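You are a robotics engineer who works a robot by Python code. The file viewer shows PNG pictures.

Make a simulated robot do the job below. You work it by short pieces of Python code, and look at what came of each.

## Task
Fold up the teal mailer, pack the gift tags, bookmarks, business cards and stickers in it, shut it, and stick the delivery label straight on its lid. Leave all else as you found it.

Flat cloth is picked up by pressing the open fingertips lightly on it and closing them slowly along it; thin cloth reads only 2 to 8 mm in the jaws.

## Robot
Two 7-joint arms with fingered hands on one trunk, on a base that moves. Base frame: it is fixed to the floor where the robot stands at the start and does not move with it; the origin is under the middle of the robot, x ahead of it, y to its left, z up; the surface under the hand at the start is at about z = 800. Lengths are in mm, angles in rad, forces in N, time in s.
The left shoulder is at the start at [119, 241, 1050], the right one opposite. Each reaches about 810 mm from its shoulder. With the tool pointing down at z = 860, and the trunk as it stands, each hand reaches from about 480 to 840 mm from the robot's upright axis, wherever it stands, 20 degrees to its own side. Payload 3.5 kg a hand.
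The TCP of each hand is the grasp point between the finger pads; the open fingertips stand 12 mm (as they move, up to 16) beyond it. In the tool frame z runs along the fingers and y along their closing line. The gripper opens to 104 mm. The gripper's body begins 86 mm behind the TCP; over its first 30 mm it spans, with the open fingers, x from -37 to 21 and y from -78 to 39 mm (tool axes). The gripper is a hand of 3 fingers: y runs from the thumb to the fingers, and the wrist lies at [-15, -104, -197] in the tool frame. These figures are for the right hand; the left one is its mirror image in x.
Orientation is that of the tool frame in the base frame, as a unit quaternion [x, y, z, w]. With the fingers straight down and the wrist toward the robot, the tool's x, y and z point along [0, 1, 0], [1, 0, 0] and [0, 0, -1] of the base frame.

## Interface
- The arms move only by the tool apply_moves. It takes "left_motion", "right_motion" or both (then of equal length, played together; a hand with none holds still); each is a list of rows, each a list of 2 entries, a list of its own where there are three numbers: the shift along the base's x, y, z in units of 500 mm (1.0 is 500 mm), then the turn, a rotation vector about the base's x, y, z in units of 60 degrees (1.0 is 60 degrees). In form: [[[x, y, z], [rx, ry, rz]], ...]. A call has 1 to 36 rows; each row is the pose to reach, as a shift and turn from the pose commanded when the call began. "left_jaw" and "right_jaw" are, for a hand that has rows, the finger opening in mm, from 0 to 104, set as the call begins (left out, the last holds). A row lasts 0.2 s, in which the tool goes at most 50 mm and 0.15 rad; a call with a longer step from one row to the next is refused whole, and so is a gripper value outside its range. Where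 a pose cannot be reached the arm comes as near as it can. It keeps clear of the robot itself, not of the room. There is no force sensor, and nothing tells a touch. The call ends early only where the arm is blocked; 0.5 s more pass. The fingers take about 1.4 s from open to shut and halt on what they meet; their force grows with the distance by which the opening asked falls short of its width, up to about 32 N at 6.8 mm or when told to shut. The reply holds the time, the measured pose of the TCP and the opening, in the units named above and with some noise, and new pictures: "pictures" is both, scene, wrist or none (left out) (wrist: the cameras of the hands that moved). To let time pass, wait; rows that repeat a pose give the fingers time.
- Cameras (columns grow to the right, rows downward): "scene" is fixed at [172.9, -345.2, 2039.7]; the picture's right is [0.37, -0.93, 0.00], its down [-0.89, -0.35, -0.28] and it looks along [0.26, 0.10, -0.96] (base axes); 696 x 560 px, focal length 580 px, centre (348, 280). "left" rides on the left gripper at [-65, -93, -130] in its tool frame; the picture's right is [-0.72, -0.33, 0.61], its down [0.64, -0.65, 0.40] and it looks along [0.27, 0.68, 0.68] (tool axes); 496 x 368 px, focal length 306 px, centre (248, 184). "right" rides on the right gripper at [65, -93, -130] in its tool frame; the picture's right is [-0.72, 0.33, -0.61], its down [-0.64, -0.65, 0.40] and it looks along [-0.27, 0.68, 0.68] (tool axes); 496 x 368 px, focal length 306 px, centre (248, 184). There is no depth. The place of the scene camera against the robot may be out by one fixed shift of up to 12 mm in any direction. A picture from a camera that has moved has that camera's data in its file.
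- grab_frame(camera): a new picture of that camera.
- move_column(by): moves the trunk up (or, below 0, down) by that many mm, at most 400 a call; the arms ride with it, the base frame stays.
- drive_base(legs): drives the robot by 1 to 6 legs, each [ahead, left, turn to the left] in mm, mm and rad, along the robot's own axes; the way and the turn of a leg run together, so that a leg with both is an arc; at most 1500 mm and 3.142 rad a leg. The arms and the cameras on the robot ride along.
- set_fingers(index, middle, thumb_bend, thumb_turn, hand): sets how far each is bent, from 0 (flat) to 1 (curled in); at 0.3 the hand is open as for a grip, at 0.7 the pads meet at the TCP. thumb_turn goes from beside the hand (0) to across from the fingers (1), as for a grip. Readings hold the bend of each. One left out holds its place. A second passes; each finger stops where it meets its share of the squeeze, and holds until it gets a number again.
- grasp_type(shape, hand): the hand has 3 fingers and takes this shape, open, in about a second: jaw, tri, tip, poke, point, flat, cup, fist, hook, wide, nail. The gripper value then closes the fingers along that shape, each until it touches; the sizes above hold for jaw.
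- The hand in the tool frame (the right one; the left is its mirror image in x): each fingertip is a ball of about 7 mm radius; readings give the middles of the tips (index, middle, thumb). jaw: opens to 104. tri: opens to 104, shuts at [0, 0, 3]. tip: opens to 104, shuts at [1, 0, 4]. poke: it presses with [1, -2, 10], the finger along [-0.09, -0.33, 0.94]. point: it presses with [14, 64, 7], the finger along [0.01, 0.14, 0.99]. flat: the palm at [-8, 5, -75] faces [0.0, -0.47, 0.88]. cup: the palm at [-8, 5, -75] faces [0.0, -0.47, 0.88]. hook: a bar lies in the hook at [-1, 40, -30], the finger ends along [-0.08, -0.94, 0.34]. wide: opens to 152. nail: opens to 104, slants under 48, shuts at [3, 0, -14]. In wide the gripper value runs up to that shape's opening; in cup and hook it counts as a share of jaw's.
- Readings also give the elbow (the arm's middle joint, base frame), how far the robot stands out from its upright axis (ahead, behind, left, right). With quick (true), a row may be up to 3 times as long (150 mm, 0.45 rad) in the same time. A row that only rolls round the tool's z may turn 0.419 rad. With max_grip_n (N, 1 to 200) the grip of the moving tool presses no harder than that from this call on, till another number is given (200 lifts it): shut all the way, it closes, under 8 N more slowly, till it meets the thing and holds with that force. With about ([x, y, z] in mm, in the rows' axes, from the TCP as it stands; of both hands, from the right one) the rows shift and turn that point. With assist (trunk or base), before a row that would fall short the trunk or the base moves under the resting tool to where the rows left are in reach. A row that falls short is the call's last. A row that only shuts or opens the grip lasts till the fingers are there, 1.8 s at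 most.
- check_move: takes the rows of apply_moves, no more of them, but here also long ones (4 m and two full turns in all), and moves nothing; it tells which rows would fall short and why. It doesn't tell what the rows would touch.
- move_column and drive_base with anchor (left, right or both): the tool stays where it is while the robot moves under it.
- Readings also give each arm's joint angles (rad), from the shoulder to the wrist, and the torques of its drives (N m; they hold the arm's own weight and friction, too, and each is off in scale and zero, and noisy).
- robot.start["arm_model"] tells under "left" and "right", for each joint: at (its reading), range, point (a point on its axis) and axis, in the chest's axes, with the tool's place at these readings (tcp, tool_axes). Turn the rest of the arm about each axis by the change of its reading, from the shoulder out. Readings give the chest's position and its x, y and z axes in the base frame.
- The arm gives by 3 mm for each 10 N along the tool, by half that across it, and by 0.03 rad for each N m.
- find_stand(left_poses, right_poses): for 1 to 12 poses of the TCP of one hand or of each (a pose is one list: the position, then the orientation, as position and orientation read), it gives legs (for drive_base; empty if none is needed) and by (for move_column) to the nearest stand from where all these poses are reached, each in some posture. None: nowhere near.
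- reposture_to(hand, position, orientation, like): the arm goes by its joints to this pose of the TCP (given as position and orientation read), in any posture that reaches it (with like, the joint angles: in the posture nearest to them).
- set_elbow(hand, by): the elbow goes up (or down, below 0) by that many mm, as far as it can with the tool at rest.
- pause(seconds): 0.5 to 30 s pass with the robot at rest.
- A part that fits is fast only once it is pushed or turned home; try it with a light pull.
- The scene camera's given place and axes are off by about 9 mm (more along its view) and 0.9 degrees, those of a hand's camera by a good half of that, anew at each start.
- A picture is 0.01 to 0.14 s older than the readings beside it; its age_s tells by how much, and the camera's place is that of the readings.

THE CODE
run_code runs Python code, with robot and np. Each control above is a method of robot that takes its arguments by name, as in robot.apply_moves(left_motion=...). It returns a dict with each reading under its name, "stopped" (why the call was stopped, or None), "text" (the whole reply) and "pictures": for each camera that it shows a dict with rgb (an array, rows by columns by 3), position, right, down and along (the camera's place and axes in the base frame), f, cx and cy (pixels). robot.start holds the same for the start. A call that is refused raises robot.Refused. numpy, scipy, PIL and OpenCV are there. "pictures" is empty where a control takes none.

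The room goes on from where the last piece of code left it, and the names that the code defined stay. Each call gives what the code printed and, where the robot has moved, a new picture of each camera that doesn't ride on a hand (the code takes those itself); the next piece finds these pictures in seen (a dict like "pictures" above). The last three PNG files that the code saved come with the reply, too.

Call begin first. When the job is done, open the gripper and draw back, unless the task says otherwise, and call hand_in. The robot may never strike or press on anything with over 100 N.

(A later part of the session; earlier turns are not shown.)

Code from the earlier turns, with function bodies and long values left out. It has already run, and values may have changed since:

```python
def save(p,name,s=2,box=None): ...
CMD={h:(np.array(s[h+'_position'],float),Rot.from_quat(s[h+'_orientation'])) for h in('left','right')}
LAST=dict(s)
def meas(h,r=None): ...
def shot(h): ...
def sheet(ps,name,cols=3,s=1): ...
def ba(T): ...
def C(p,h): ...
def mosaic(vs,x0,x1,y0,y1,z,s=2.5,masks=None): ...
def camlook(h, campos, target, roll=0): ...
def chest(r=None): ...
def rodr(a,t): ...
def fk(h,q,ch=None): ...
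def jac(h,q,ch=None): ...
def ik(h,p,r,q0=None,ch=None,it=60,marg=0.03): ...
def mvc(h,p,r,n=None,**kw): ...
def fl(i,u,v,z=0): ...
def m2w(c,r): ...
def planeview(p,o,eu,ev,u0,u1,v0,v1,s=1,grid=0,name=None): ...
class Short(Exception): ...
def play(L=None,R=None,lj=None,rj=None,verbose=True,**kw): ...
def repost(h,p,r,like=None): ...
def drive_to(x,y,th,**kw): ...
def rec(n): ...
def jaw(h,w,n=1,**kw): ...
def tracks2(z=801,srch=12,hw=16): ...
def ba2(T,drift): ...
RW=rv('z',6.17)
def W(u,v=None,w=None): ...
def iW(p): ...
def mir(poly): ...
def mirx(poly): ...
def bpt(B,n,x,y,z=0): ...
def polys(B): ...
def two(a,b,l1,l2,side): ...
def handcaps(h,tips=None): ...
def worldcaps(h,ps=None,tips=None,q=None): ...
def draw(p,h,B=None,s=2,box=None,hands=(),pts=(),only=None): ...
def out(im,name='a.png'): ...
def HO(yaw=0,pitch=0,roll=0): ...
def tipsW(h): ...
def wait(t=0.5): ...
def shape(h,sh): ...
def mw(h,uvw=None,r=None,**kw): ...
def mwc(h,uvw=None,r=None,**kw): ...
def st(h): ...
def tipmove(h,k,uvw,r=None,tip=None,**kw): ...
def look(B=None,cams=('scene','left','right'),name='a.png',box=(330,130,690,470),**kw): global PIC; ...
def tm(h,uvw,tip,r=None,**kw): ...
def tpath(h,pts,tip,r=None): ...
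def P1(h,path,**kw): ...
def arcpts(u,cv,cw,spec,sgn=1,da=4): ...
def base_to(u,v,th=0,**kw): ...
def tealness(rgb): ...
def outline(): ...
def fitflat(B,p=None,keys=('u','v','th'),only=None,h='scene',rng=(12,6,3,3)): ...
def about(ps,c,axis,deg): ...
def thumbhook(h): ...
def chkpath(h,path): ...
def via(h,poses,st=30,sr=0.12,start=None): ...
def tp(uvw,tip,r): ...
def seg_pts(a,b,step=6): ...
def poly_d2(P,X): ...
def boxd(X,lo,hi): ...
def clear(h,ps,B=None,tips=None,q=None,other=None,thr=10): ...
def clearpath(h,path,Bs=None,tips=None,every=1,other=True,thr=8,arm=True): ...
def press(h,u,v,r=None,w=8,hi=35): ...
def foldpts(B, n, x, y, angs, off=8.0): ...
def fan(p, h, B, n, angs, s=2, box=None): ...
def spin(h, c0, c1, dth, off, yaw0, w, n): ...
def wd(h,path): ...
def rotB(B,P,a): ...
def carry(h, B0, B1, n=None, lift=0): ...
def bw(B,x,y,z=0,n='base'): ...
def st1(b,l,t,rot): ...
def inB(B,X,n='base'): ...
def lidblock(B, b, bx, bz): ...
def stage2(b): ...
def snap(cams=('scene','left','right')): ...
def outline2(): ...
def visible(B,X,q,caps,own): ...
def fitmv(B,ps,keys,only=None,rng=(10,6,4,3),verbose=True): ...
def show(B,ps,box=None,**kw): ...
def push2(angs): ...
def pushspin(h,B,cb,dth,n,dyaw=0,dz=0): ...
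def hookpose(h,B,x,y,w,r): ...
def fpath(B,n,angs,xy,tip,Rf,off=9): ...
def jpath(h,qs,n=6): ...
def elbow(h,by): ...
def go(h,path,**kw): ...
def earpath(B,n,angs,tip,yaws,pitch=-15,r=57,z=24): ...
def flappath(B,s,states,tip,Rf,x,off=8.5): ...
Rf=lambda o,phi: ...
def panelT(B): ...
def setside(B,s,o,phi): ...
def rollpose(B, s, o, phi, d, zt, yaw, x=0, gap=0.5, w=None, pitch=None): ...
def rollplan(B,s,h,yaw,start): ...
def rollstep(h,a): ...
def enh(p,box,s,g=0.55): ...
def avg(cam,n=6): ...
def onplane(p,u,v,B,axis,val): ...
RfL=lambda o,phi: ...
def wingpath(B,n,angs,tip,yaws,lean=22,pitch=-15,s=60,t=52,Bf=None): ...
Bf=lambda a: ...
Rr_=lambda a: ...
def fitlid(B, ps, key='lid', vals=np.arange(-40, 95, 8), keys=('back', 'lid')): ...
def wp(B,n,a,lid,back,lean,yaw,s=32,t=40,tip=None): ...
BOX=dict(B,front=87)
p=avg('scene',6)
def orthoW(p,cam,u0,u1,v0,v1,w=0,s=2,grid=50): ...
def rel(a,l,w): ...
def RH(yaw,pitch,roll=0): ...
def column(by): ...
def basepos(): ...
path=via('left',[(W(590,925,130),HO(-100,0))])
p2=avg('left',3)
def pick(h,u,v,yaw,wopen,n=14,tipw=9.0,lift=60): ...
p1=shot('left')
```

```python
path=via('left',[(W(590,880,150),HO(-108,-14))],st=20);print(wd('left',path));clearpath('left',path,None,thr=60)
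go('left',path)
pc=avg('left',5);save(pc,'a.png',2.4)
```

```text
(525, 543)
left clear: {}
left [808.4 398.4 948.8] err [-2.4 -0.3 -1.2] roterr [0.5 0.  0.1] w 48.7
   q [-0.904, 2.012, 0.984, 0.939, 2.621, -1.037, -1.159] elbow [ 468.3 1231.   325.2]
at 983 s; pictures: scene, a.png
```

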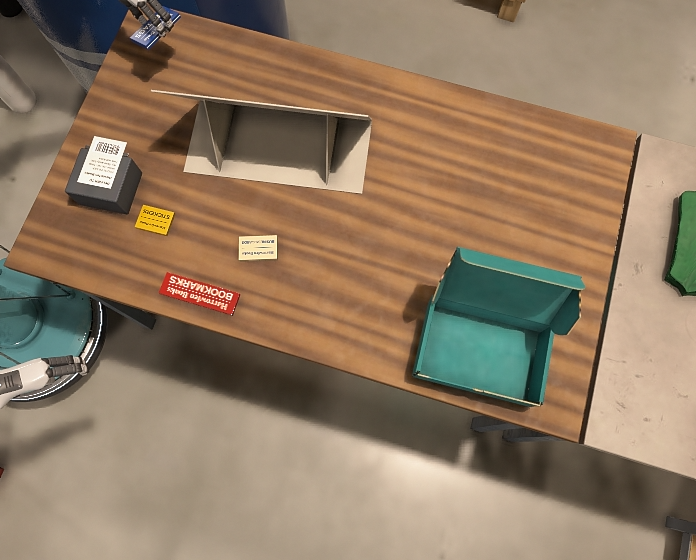

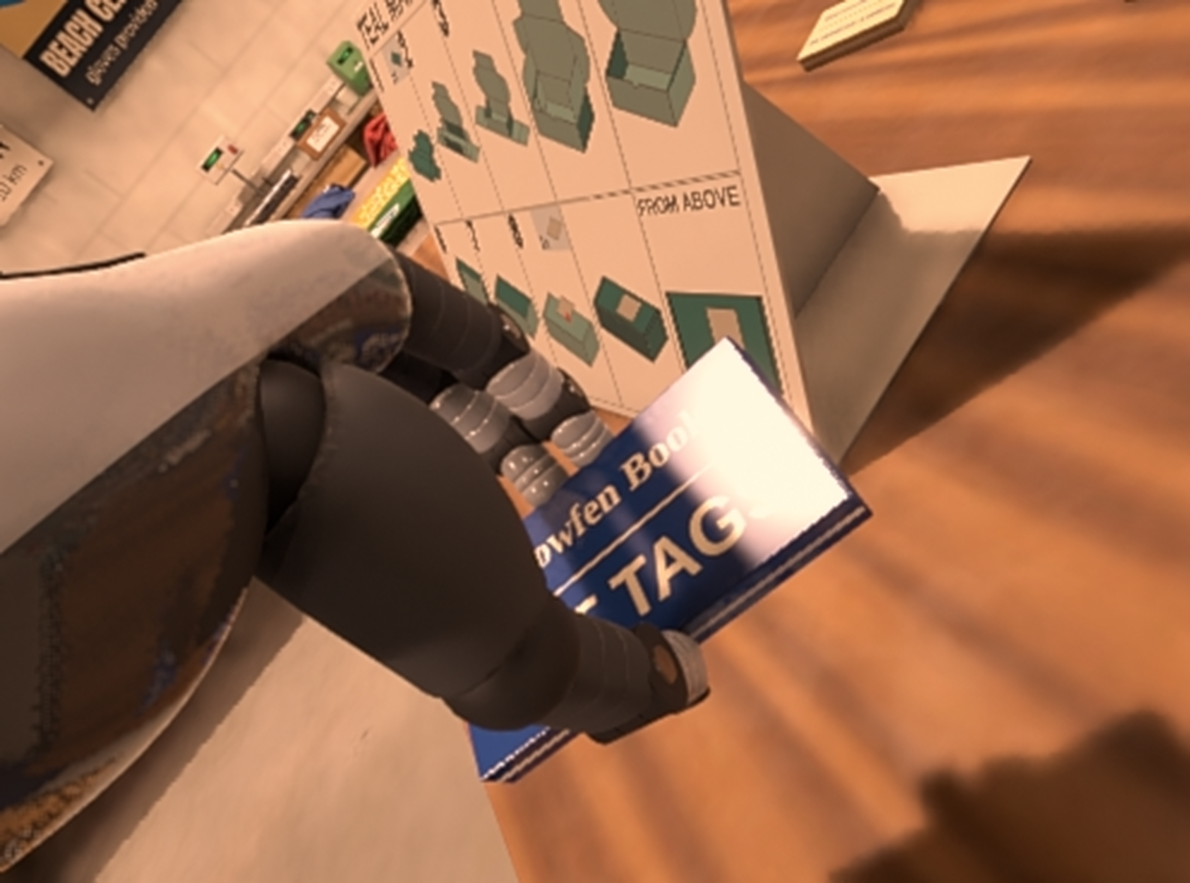

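```python
path=via('left',[(W(540,950,170),HO(-108,-8)),(W(440,980,165),HO(-125,-10))],st=25);print(wd('left',path));clearpath('left',path,None,thr=60)
go('left',path);L1=avg('left',4)
path=via('left',[(W(370,1040,150),HO(-100,-20))],st=25);print(wd('left',path))
go('left',path);L2=avg('left',4)
sheet([L1['rgb'],L2['rgb']],'a.png',2,1.8)
```

```text
(409, 525)
left clear: {}
left [650.7 482.  962.1] err [-0.2 -0.  -2.9] roterr [ 0.1 -0.2  0. ] w 48.7
   q [-0.436, 1.583, 0.878, 1.78, 2.183, -1.154, -0.808] elbow [ 466.3 1350.3  284.3]
(251, 370)
left [577.  533.2 950.5] err [ 2.1 -0.9  0.5] roterr [-0.1 -0.   0.3] w 48.9
   q [-0.405, 0.997, 1.094, 2.449, 1.63, -1.138, -0.105] elbow [ 396.4 1438.2  155.8]
at 987 s; pictures: scene, a.png
```

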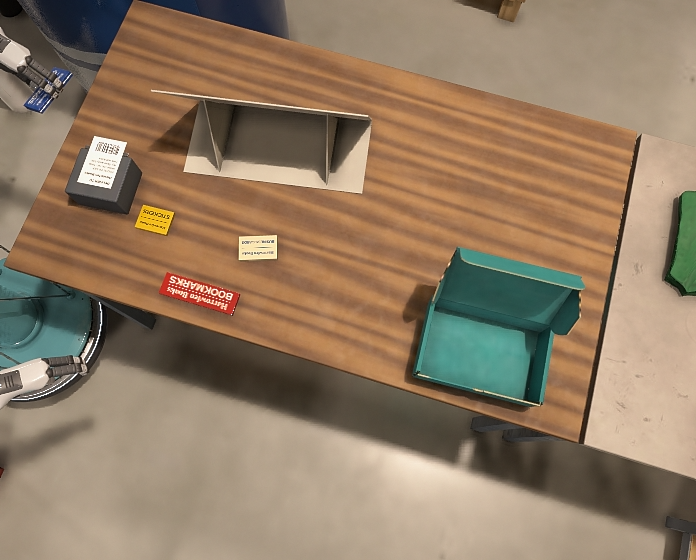

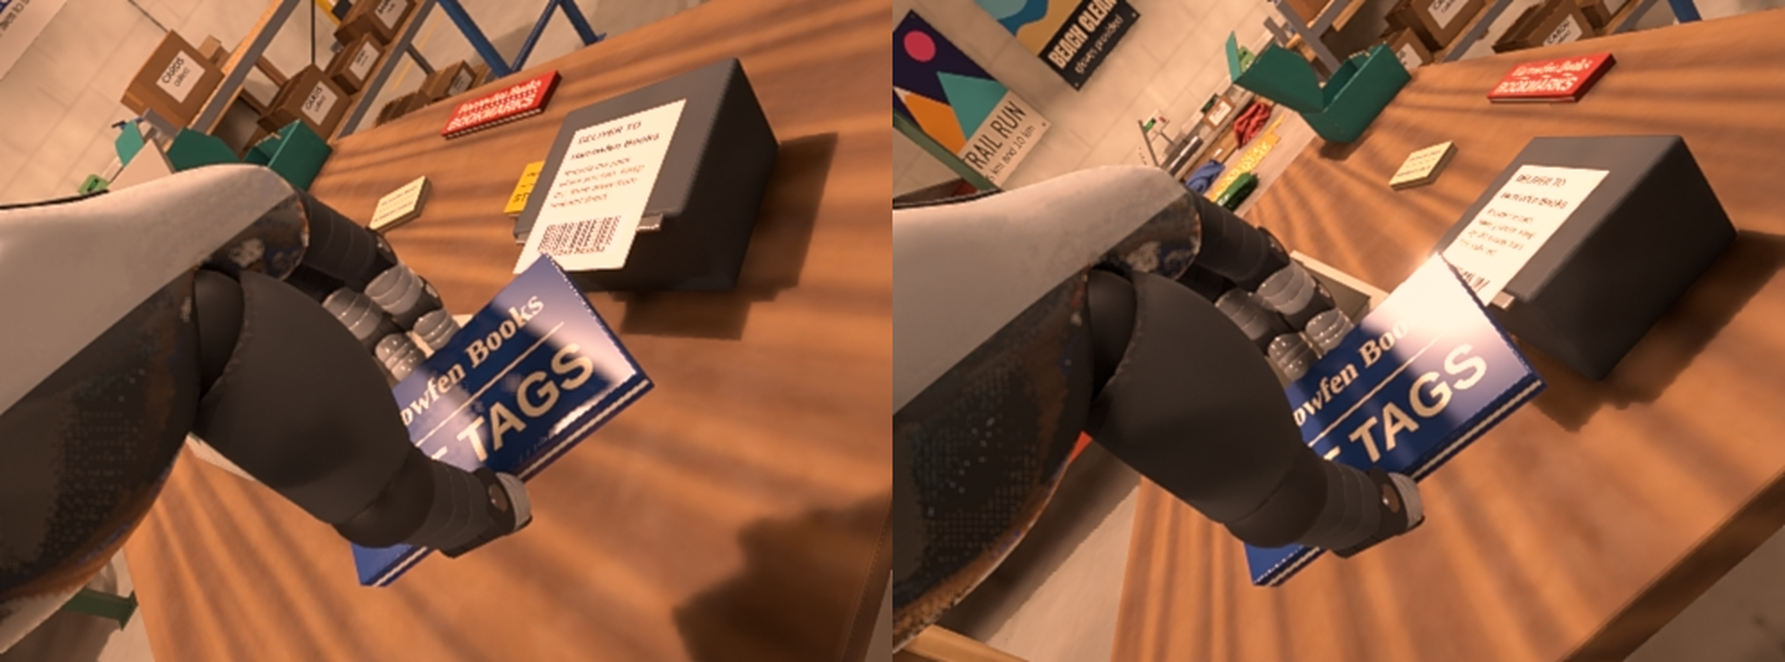

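```python
go('left',via('left',[(W(345,950,180),HO(-88,-10))],st=25))
column(130);st('left');st('right')
assert iW(meas('left')[0])[2]>290
base_to(-175,1275,-70)
base_to(-175,1275,-35)
base_to(-337,896,-35)
base_to(-400,800,0)
st('left');st('right');print(LAST['left_joint angles'],LAST['right_joint angles'],iW(LAST['left_elbow']))
```

```text
left [559.9 442.  979.5] err [ 0.2  0.  -0.5] roterr [0.3 0.1 0.1] w 48.8
   q [-0.372, 1.656, 0.925, 2.361, 1.374, -1.045, 0.651] elbow [ 467.4 1341.7  304.8]
column None [110.4, 698.7, 1210.3] [-304.0, 450.0] [536.0, 240.0, 591.0, 586.0]
left W [344.8 950.4 308.2] err [0. 0. 0.] tips [[339.7, 919.6, 308.9], [356.7, 918.3, 309.7], [343.3, 982.4, 299.1]] w 48.8
right W [-174.6  759.4  248. ] err [0. 0. 0.] tips [[-148.4, 733.3, 255.3], [-161.2, 722.6, 254.5], [-195.8, 787.7, 233.4]] w 60.5
drive None [7.0, 707.5, -1.111] [536.0, 240.0, 590.0, 587.0]
base W [-176.  1273.4    0. ] -69.82561103903446
drive None [5.2, 712.0, -0.504] [536.0, 240.0, 591.0, 586.0]
base W [-177.3 1278.1    0. ] -35.04707287459349
drive None [-106.9, 316.6, -0.517] [535.0, 240.0, 592.0, 586.0]
base W [-331.2  897.     0. ] -35.79191800826356
drive None [-170.5, 211.1, 0.101] [535.0, 240.0, 592.0, 586.0]
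base W [-405.8  798.9    0. ] -0.3831262691786853
left W [  71.3 1085.6  308.5] err [0. 0. 0.] tips [[98.7, 1069.2, 309.9], [103.7, 1086.5, 310.9], [40.6, 1094.6, 299.5]] w 48.5
right W [ 66.6 532.1 249.9] err [0. 0. 0.] tips [[100.1, 547.6, 257.3], [105.7, 531.8, 256.5], [32.7, 522.2, 235.2]] w 60.5
[-0.182, 1.958, 0.412, 2.211, 1.429, -0.712, 0.693] [0.55, 1.122, -0.25, 2.347, 0.918, -1.187, 0.606] [-272.3 1312.7  515.4]
at 1000 s; pictures: scene
```

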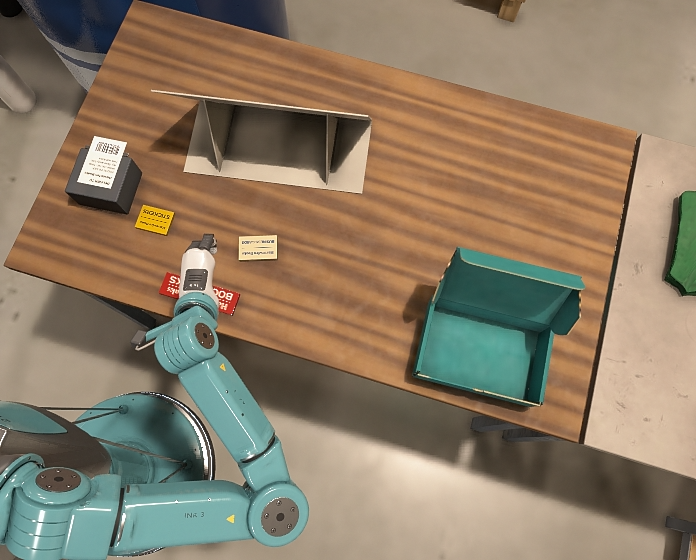

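```python
path=via('right',[(W(66,590,110),HO(0,0))],st=30);print(wd('right',path))
go('right',path,rj=84);p1=avg('right',3)
go('right',via('right',[(W(45,600,50),HO(0,0))],st=25));p2=avg('right',3)
sheet([p1['rgb'],p2['rgb']],'a.png',2,1.8)
sheet([orthoW(p1,'right',21,120,501,720,9,3.5,20),orthoW(p2,'right',21,120,501,720,9,3.5,20),orthoW(p,'scene',21,120,501,720,9,3.5,20)],'b.png',1)
```

```text
(277, 319)
right [319.4  54.9 906.7] err [-1.6  0.8 -3.3] roterr [-0.1  0.1 -0.4] w 85.3
   q [0.635, 0.707, -0.67, 2.18, 0.436, -1.588, 0.857] elbow [-205.1  375.6  206.2]
right [298.8  59.7 846.4] err [-0.3 -2.1 -3.6] roterr [-0.2  0.1 -0.3] w 85.3
   q [0.485, 0.707, -0.733, 2.152, 0.281, -1.449, 0.901] elbow [-234.4  373.3  189.5]
at 1002 s; pictures: scene, a.png, b.png
```

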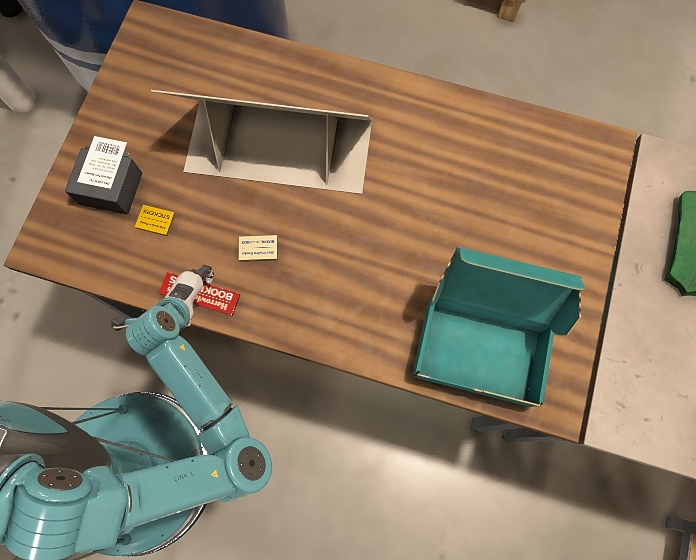

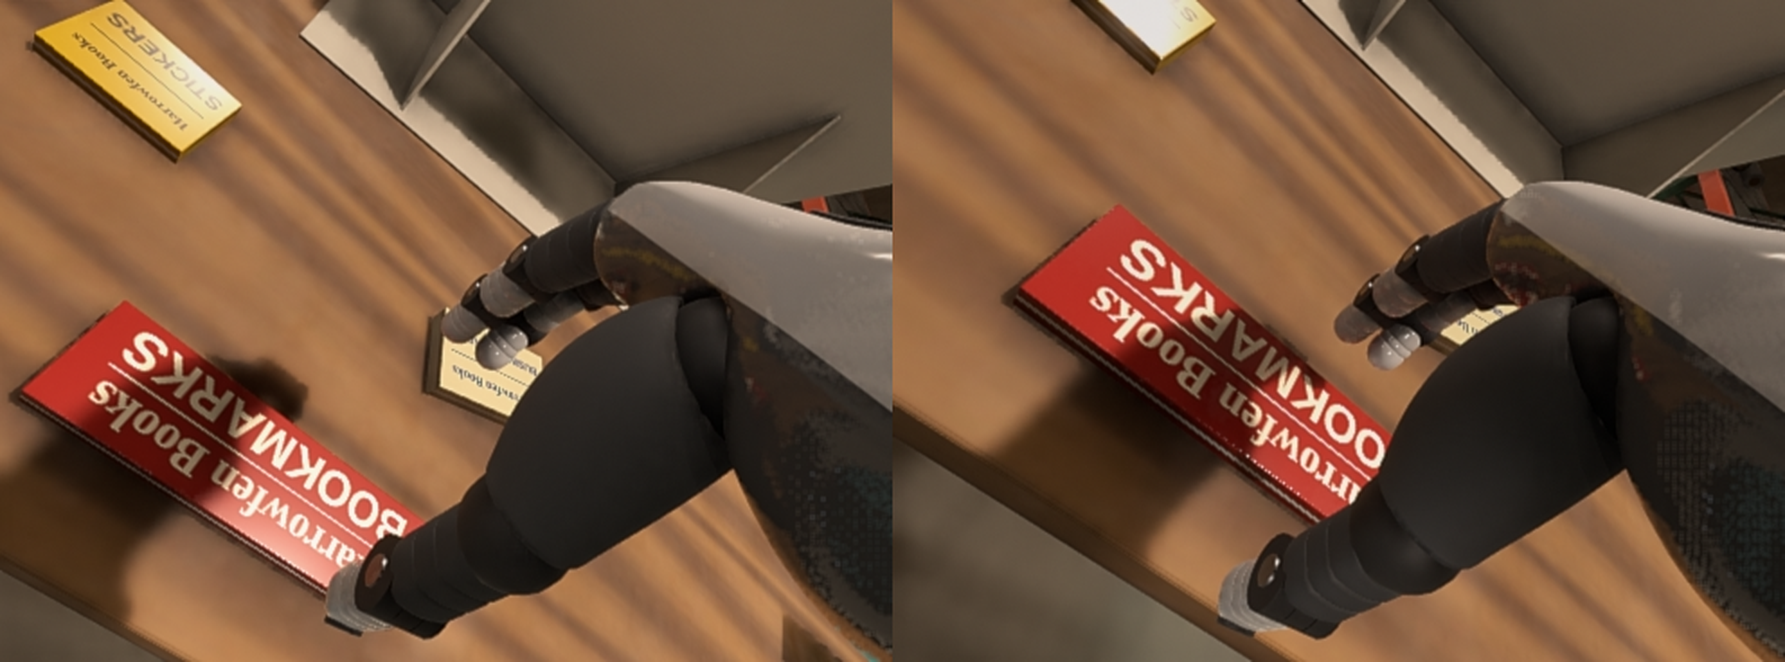

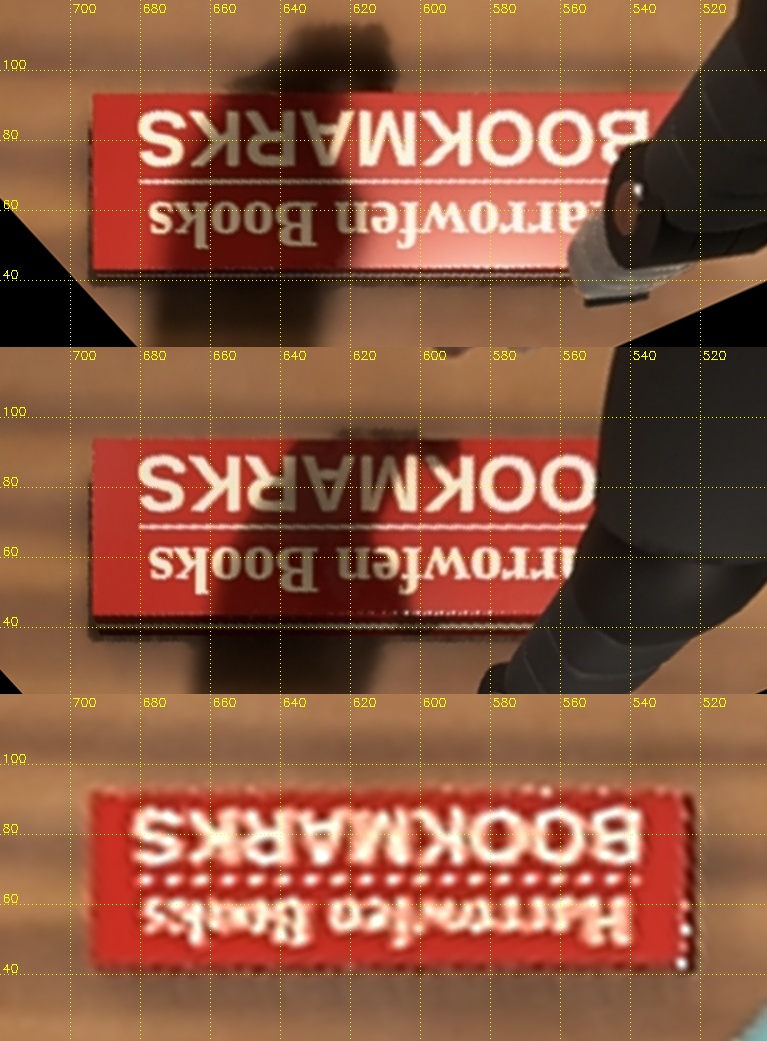

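```python
Gb=pick('right',68.5,611,0,68,n=16,tipw=8.6)
p1=shot('right');save(p1,'a.png',2)
```

```text
right [321.3  75.2 834.6] err [ 0.1 -0.  -0.4] roterr [-0.2  0.1 -0.2] w 72.5
   q [0.532, 0.63, -0.761, 2.032, 0.262, -1.414, 0.873] elbow [-223.1  393.6  182.1]
right W [ 68.2 611.7  13.3] err [ 0.4  0.2 -0.5] tips [[108.6, 617.2, 9.0], [110.2, 600.9, 10.0], [25.5, 611.6, 10.1]] w 70.1
right W [ 68.1 611.7  12.9] err [ 0.3  0.2 -0.9] tips [[93.8, 617.4, 8.8], [94.5, 600.3, 9.7], [34.3, 612.0, 9.6]] w 43.3
right W [ 68.4 609.7  59.7] err [ 0.6 -1.8 -0.3] tips [[94.0, 615.3, 55.6], [93.8, 598.5, 55.7], [35.2, 610.7, 56.7]] w 41.9
at 1010 s; pictures: scene, a.png
```

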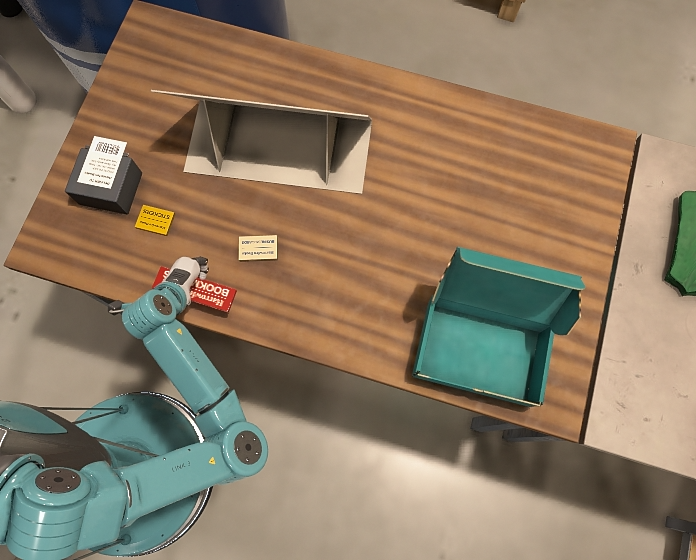

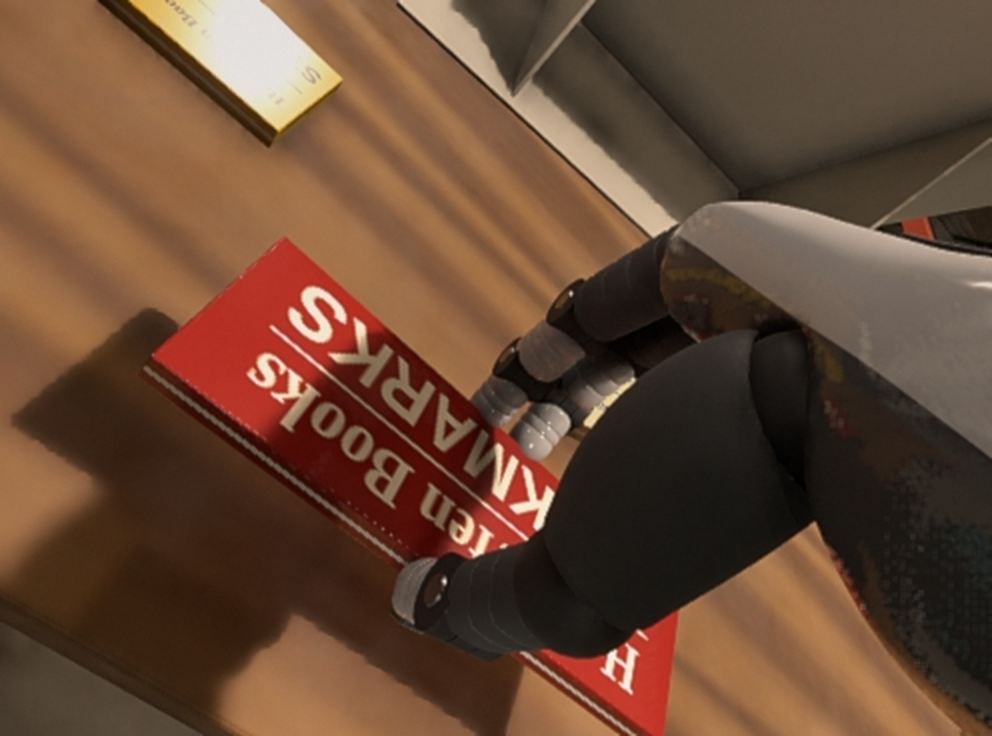

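```python
mw('right',[68,611.5,20],st=12,verbose=False);mw('right',[68,611.5,13.3],st=3,verbose=False);st('right')
jaw('right',60);mw('right',[68,611.5,10],st=2,verbose=False);st('right')
jaw('right',0,max_grip_n=14);st('right')
mw('right',[68,611.5,26],st=4,verbose=False);mw('right',[68,611.5,60],st=12,verbose=False);st('right')
p1=avg('right',3);save(p1,'a.png',5,(130,150,330,368))
```

```text
right W [ 70.6 610.4  14.1] err [ 2.6 -1.1  0.8] tips [[96.2, 616.1, 10.1], [96.0, 599.3, 10.1], [37.4, 611.5, 11.0]] w 41.9
right W [ 70.1 610.   13.1] err [ 2.1 -1.5  3.1] tips [[106.7, 616.0, 9.0], [106.2, 599.0, 9.1], [30.0, 610.5, 9.2]] w 61.4
right W [ 70.2 610.2  13.3] err [ 2.2 -1.3  3.3] tips [[102.3, 616.5, 9.1], [100.2, 598.7, 8.9], [33.9, 610.5, 10.8]] w 51.9
right W [ 69.6 611.7  59.3] err [ 1.6  0.2 -0.7] tips [[95.4, 617.8, 55.2], [95.5, 599.9, 55.1], [37.2, 611.8, 56.3]] w 42.5
at 1017 s; pictures: scene, a.png
```

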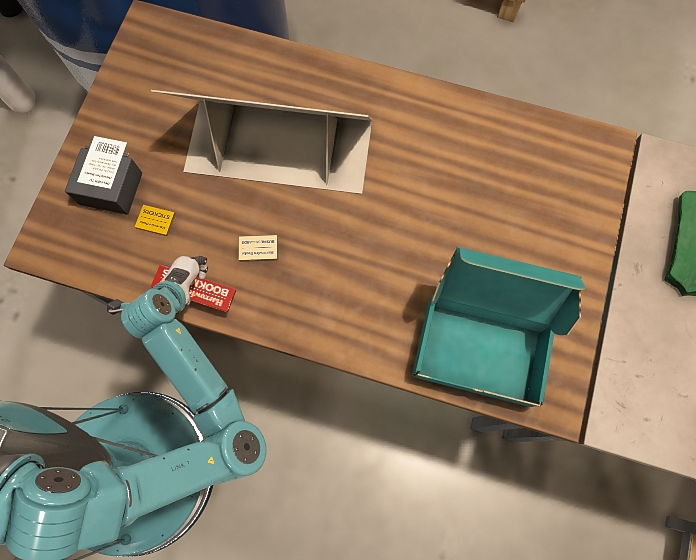

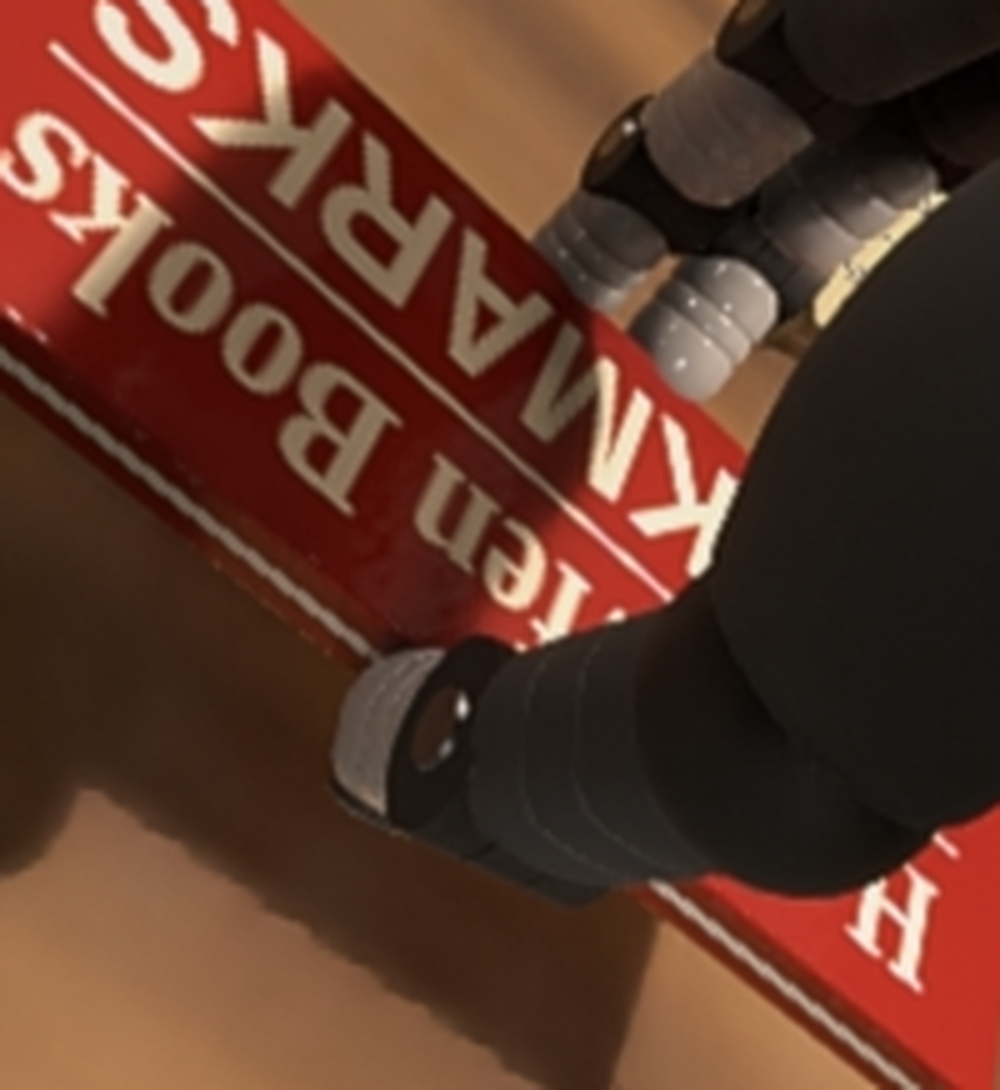

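```python
r=CMD['right'][1]
mw('right',[68,611.5,26],st=12,verbose=False);pa=avg('right',2)
P1('right',[(W(68,611.5,w),r) for w in (56,26,56,26,56,26)]+[(W(68,611.5+d,26),r) for d in (25,-10,25,0)],verbose=False);st('right')
pb=avg('right',2)
sheet([enh(pa,(50,100,400,368),2.4,0.8),enh(pb,(50,100,400,368),2.4,0.8)],'a.png',2)
```

```text
right W [ 67.6 612.2  24.8] err [-0.4  0.7 -1.2] tips [[93.3, 618.4, 20.7], [93.4, 600.5, 20.6], [34.0, 611.5, 22.0]] w 42.3
at 1021 s; pictures: scene, a.png
```

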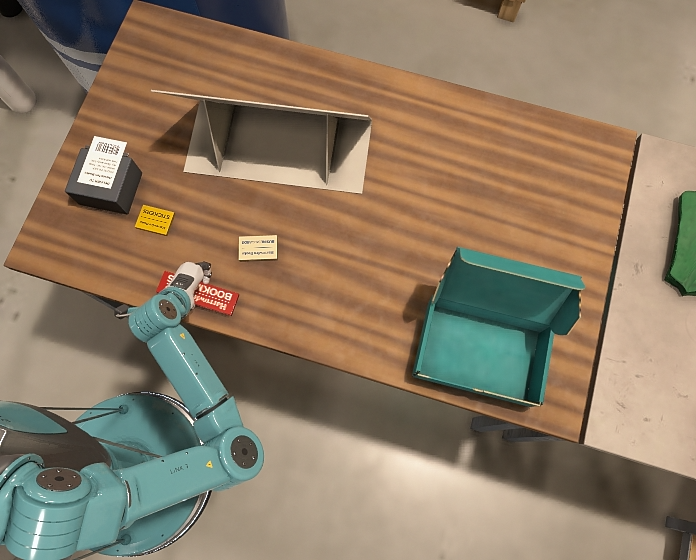

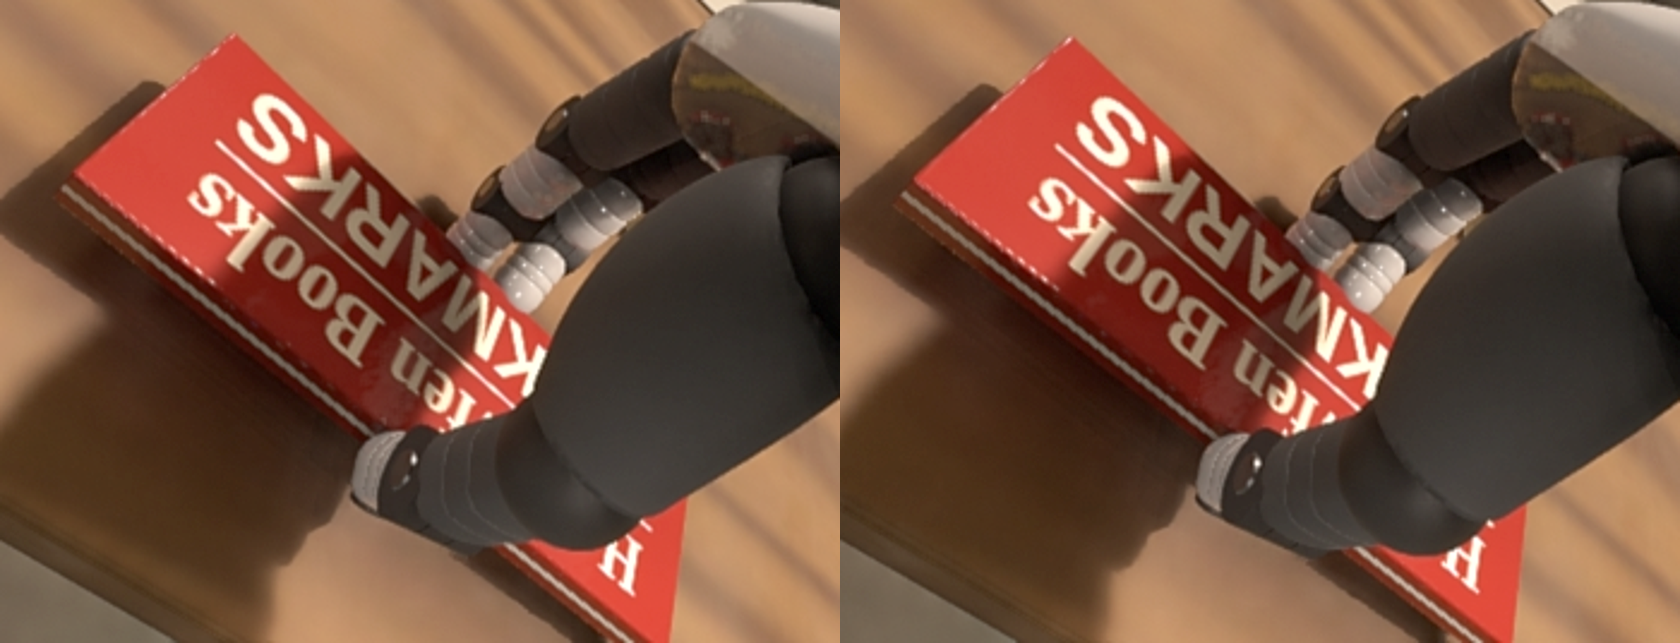

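```python
go('right',via('right',[(W(55,580,140),HO(0,-3))],st=20))
base_to(-400,-4)
st('left');st('right')
ps=snap();pb=ps[2]
B=fitmv(BOX,ps,('u','v','th','front','back','lid'));show(B,ps)
sheet([enh(pa,(50,100,400,368),2.4,0.8),enh(pb,(50,100,400,368),2.4,0.8)],'b.png',2)
```

```text
right [311.3  42.5 940.4] err [ 0.2 -0.5  0.4] roterr [-0.2  0.2 -0.2] w 42.4
   q [0.634, 0.763, -0.613, 2.29, 0.468, -1.63, 0.871] elbow [-211.5  360.9  217.4]
drive None [-80.2, -563.0, 0.105] [536.0, 240.0, 592.0, 510.0]
base W [-399.2   19.6    0. ] -0.1539431511263566
left W [ 75.6 309.5 308.4] err [0. 0. 0.] tips [[103.4, 294.5, 309.3], [109.3, 310.2, 309.4], [44.4, 320.0, 299.2]] w 48.0
right W [  62.8 -194.1  140.4] err [0. 0. 0.] tips [[88.7, -187.7, 137.6], [88.9, -205.6, 137.5], [30.2, -194.6, 136.7]] w 42.4
fit {'u': 117.4, 'v': -3.7, 'th': 182.2, 'front': 82.9, 'back': 89.5, 'lid': -20.1} n [227, 50, 38] med 0.58
at 1026 s; pictures: scene, a.png, s.png, b.png
```

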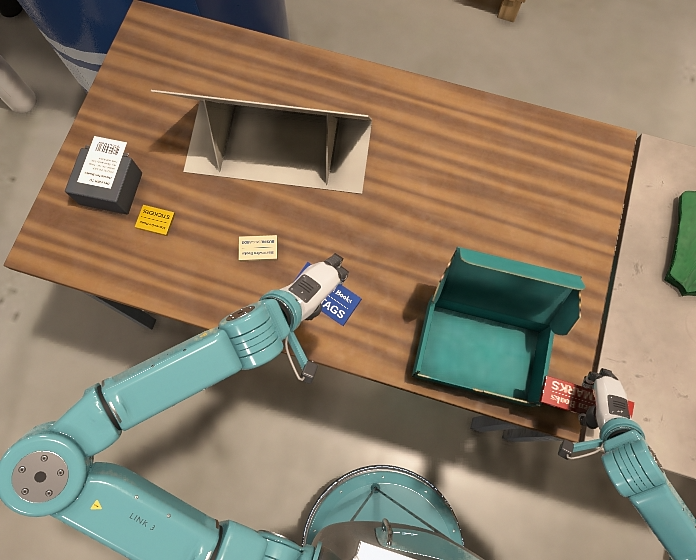

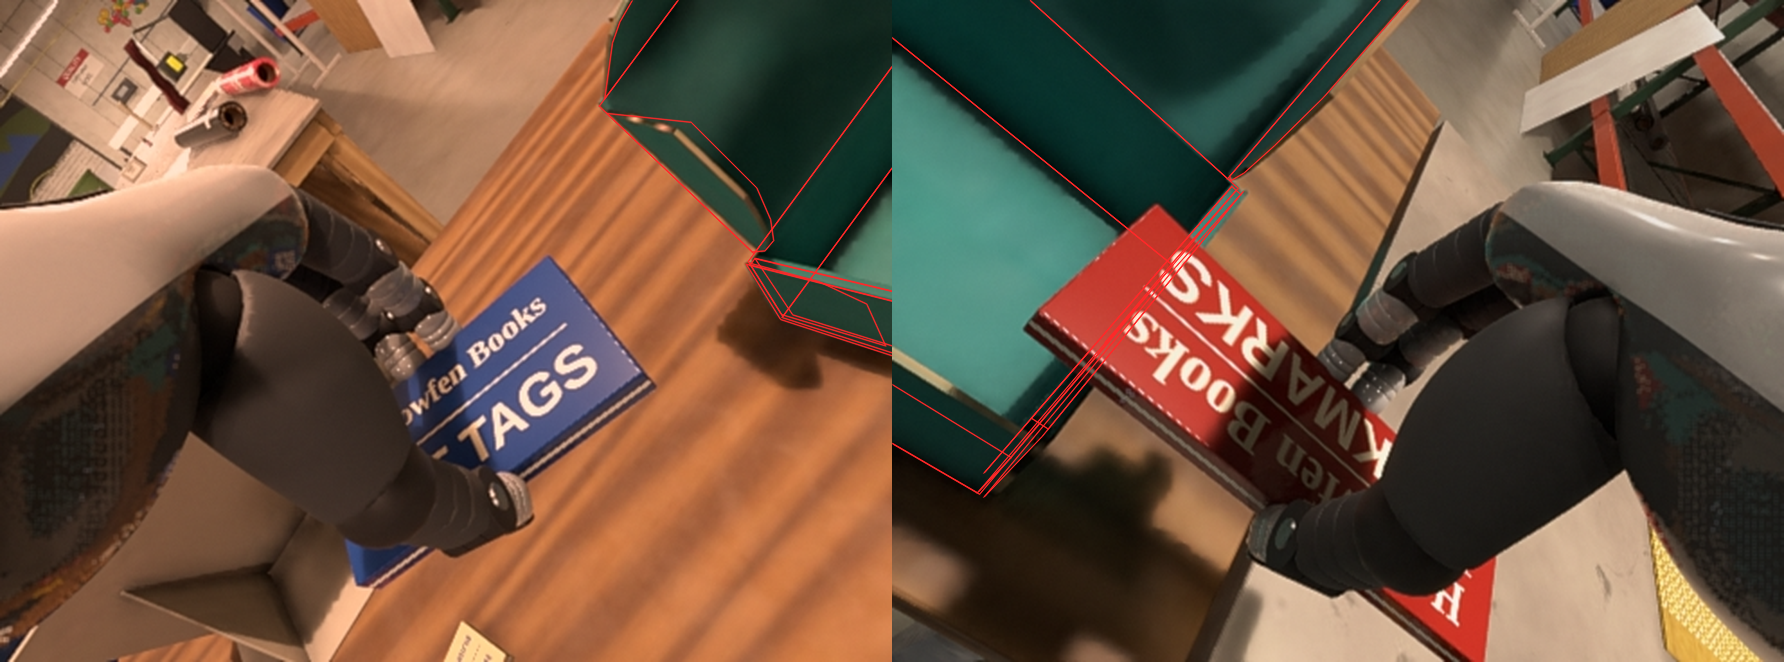

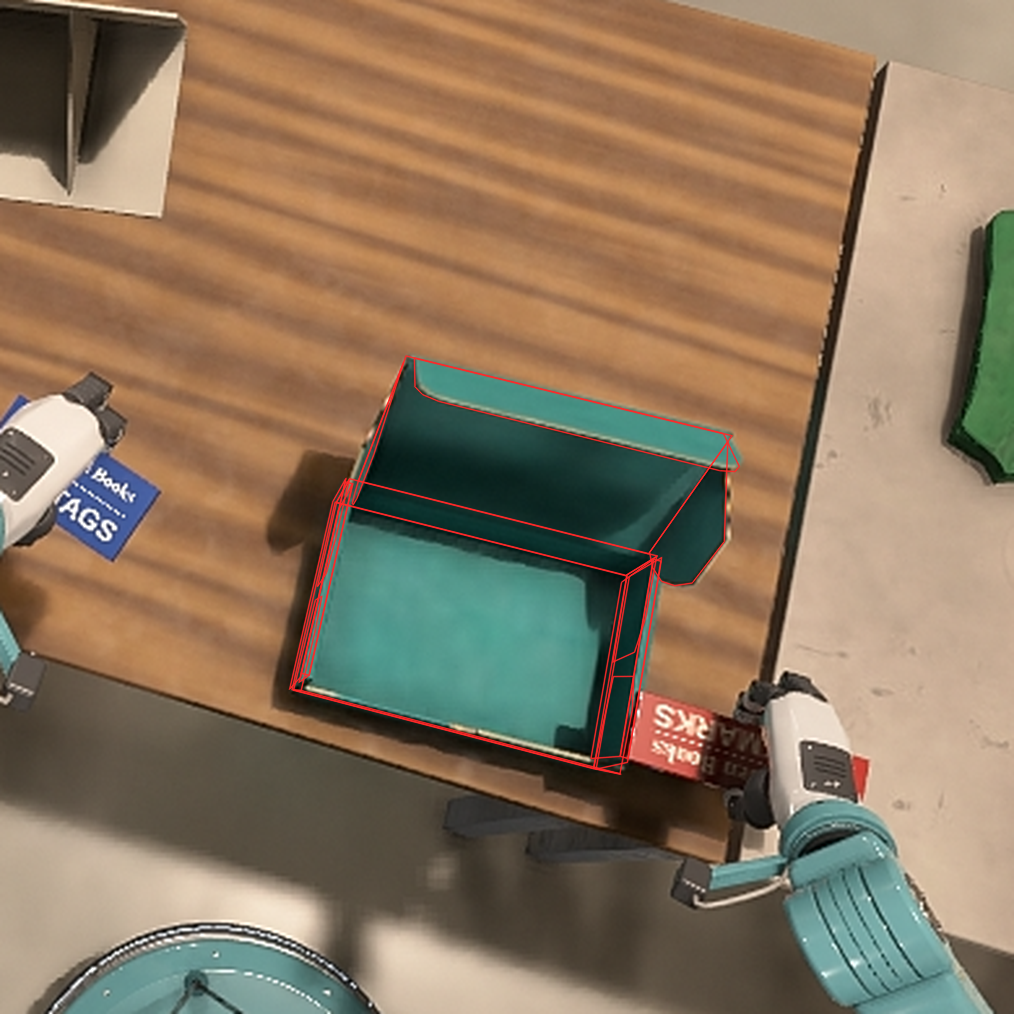

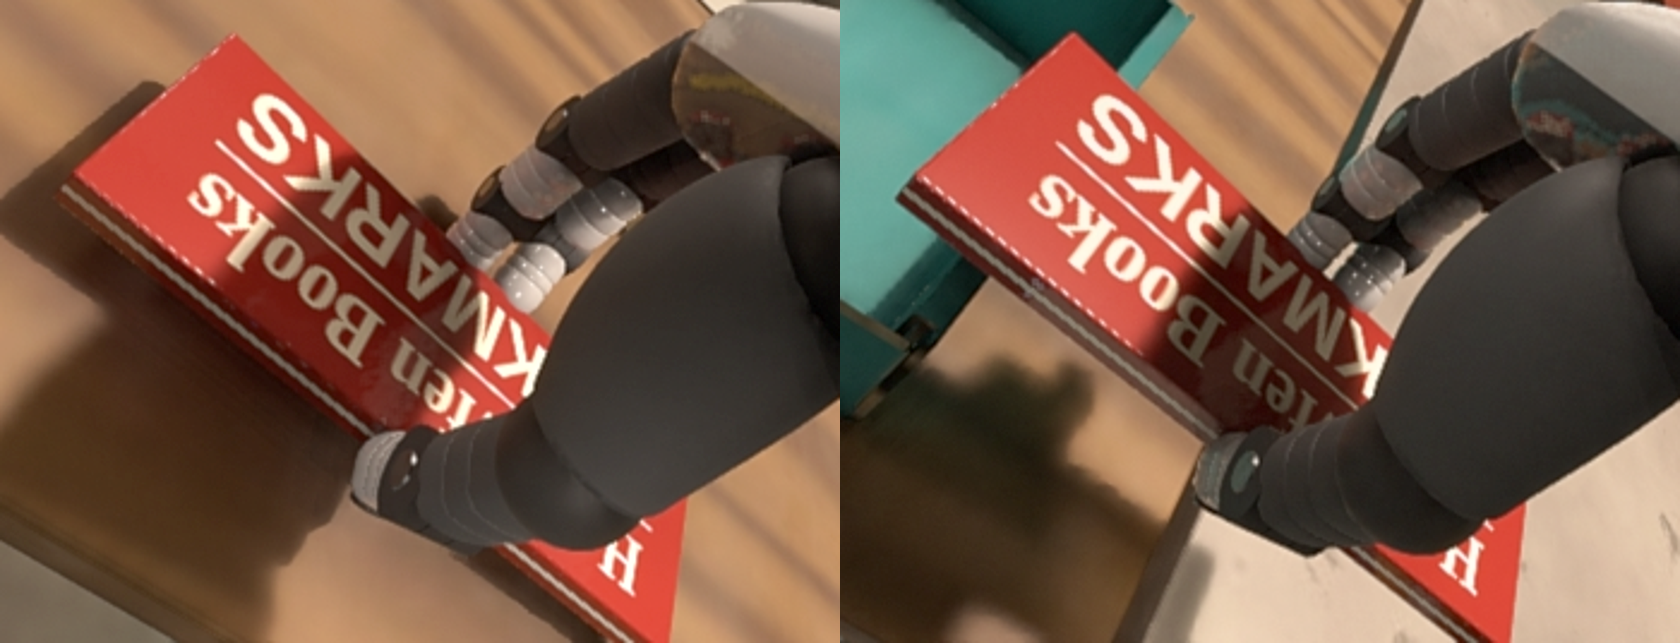

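```python
BOX=dict(B,front=87,u=116.5,v=-4.3,wR=81)
go('right',via('right',[(W(60,-290,140),HO(2,-3))],st=25))
r=HO(2.2,0)
pa_=via('left',[(W(80,150,190),HO(-10,-5)),(W(100,-3,130),r)],st=25)
pb_=via('left',[(W(118,-3,100),r),(W(118,-3,24),r)],st=15,start=pa_[-1])
clearpath('left',pa_+pb_,BOX,thr=15);print(wd('left',pa_+pb_),chkpath('left',pa_+pb_))
```

```text
right [ 410.3 -823.4  939.2] err [ 0.7 -1.9 -0.8] roterr [-0.1  0.1 -0.1] w 42.4
   q [0.415, 1.084, -0.365, 2.243, 0.709, -1.306, 0.745] elbow [-263.6 -481.7  270.7]
left clear: {'f0tip-base': (9.9, 23), 'f1tip-base': (9.9, 23), 'thtip-base': (10.7, 23), 'f0tip-table': (12.2, 23), 'f1tip-table': (12.2, 23), 'thtip-table': (12.9, 23)}
left hand would fall short: row 10, 11, 12, 13, 14, 15, 16, 17, 18, 19, 20, 21, 22, 23, 24 (row 10: joint 1, 2 at its end (1 is at the shoulder); short by 12.0 mm and 0.017 rad; another posture of the arm reaches the last pose; with assist the robot looks for a place from which the rows are in reach
(290, 466) False
at 1028 s; pictures: scene
```

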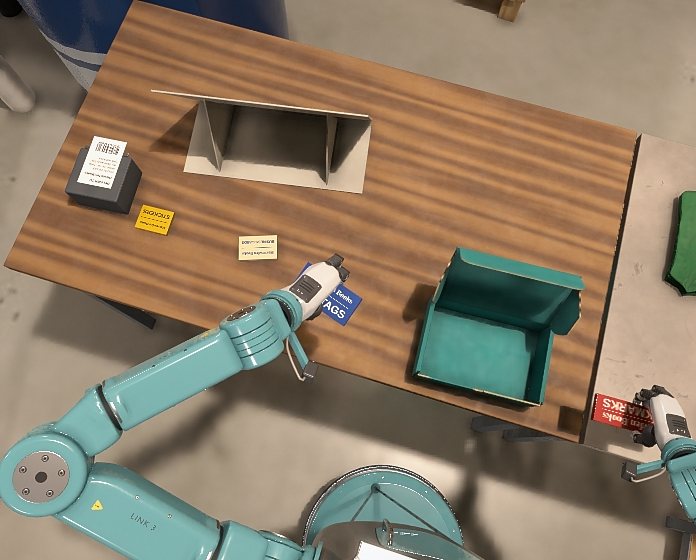

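```python
go('left',via('left',[(W(80,290,160),HO(-10,-8))],st=25))
elbow('left',-250)
pa_=via('left',[(W(80,150,150),HO(-5,-4)),(W(100,-3,130),r)],st=25)
pb_=via('left',[(W(118,-3,100),r),(W(118,-3,24),r)],st=15,start=pa_[-1])
clearpath('left',pa_+pb_,BOX,thr=9);print(wd('left',pa_+pb_),chkpath('left',pa_+pb_))
```

```text
left [ 366.6 -241.3  961.1] err [-0.6  1.4  1.1] roterr [ 0.1 -0.3  0.1] w 48.4
   q [-0.808, 2.033, 0.557, 2.258, 0.581, -0.726, 1.47] elbow [-200.1  521.5  475.5]
left elbow [-211.6  535.1  429.3] [-1.145, 1.904, 0.969, 2.253, 0.667, -0.841, 1.243]
left clear: {}
left hand would fall short: row 7, 8, 9, 10, 11, 12, 13, 14, 15, 16, 17, 18, 19, 20, 21, 22 (row 7: joint 1, 2 at its end (1 is at the shoulder); short by 7.0 mm and 0.0 rad; another posture of the arm reaches the last pose; with assist the robot looks for a place from which the rows are in reach)
l
(298, 468) False
at 1032 s; pictures: scene
```

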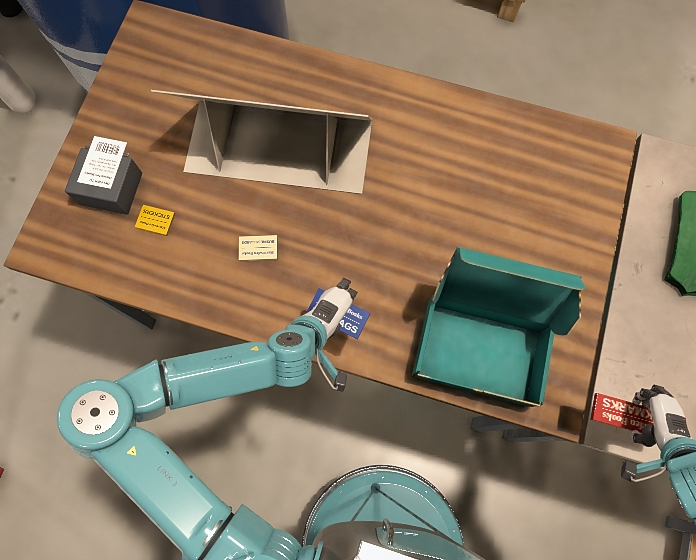

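```python
tgt=(W(70,290,200),HO(-8,-8))
q0=np.array(LAST['left_joint angles']);q1,e1,e2=ik('left',*tgt,q0=[0.45,1.1,-0.35,2.3,0.7,-1.35,0.8]);print(q1.round(2),e1,e2)
for t in np.linspace(0,1,9):
    pp,Rm,P,A=fk('left',q0+(q1-q0)*t);print(iW(pp).round(0),np.degrees(np.arccos(-Rm[2,2])).round(0),iW(P[3]).round(0))
```

```text
[ 0.6  1.  -0.4  2.3  0.8 -1.4  0.7] 0.04183213267310471 0.006279070199032162
[ 79. 292. 160.] 8.0 [-212.  538.  428.]
[ 79. 355. 177.] 10.0 [-247.  551.  433.]
[ 69. 401. 188.] 12.0 [-279.  559.  425.]
[ 57. 427. 191.] 12.0 [-303.  563.  404.]
[ 48. 433. 187.] 11.0 [-316.  562.  375.]
[ 46. 419. 181.] 9.0 [-315.  557.  342.]
[ 52. 387. 179.] 7.0 [-300.  546.  311.]
[ 61. 342. 185.] 7.0 [-271.  532.  286.]
[ 70. 290. 200.] 8.0 [-232.  513.  273.]
at 1032 s; pictures: none, as the robot has not moved
```

```python
repost('left',*tgt,like=q1)
pa_=via('left',[(W(80,150,150),HO(-5,-4)),(W(100,-3,130),r)],st=25)
pb_=via('left',[(W(118,-3,100),r),(W(118,-3,24),r)],st=15,start=pa_[-1])
clearpath('left',pa_+pb_,BOX,thr=9);print(wd('left',pa_+pb_));assert chkpath('left',pa_+pb_)
go('left',pa_+pb_[:3])
ps=snap();show(BOX,ps);st('left')
```

```text
left None [ 357.2 -243.6  999.4] [0.595, 1.019, -0.382, 2.323, 0.766, -1.417, 0.709]
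left clear: {}
(282, 466)
left [ 434.4 -530.9  901. ] err [-2. -1.  1.] roterr [-0.1 -0.3 -0.1] w 47.9
   q [0.988, 0.073, -1.101, 1.63, 0.215, -1.681, 1.141] elbow [-95.3 255.9 222.7]
left W [115.9  -3.8 101. ] err [-2.1 -0.8  1. ] tips [[146.9, -8.3, 96.9], [147.0, 8.6, 96.8], [83.0, -5.1, 97.3]] w 47.9
at 1039 s; pictures: scene, a.png, s.png
```

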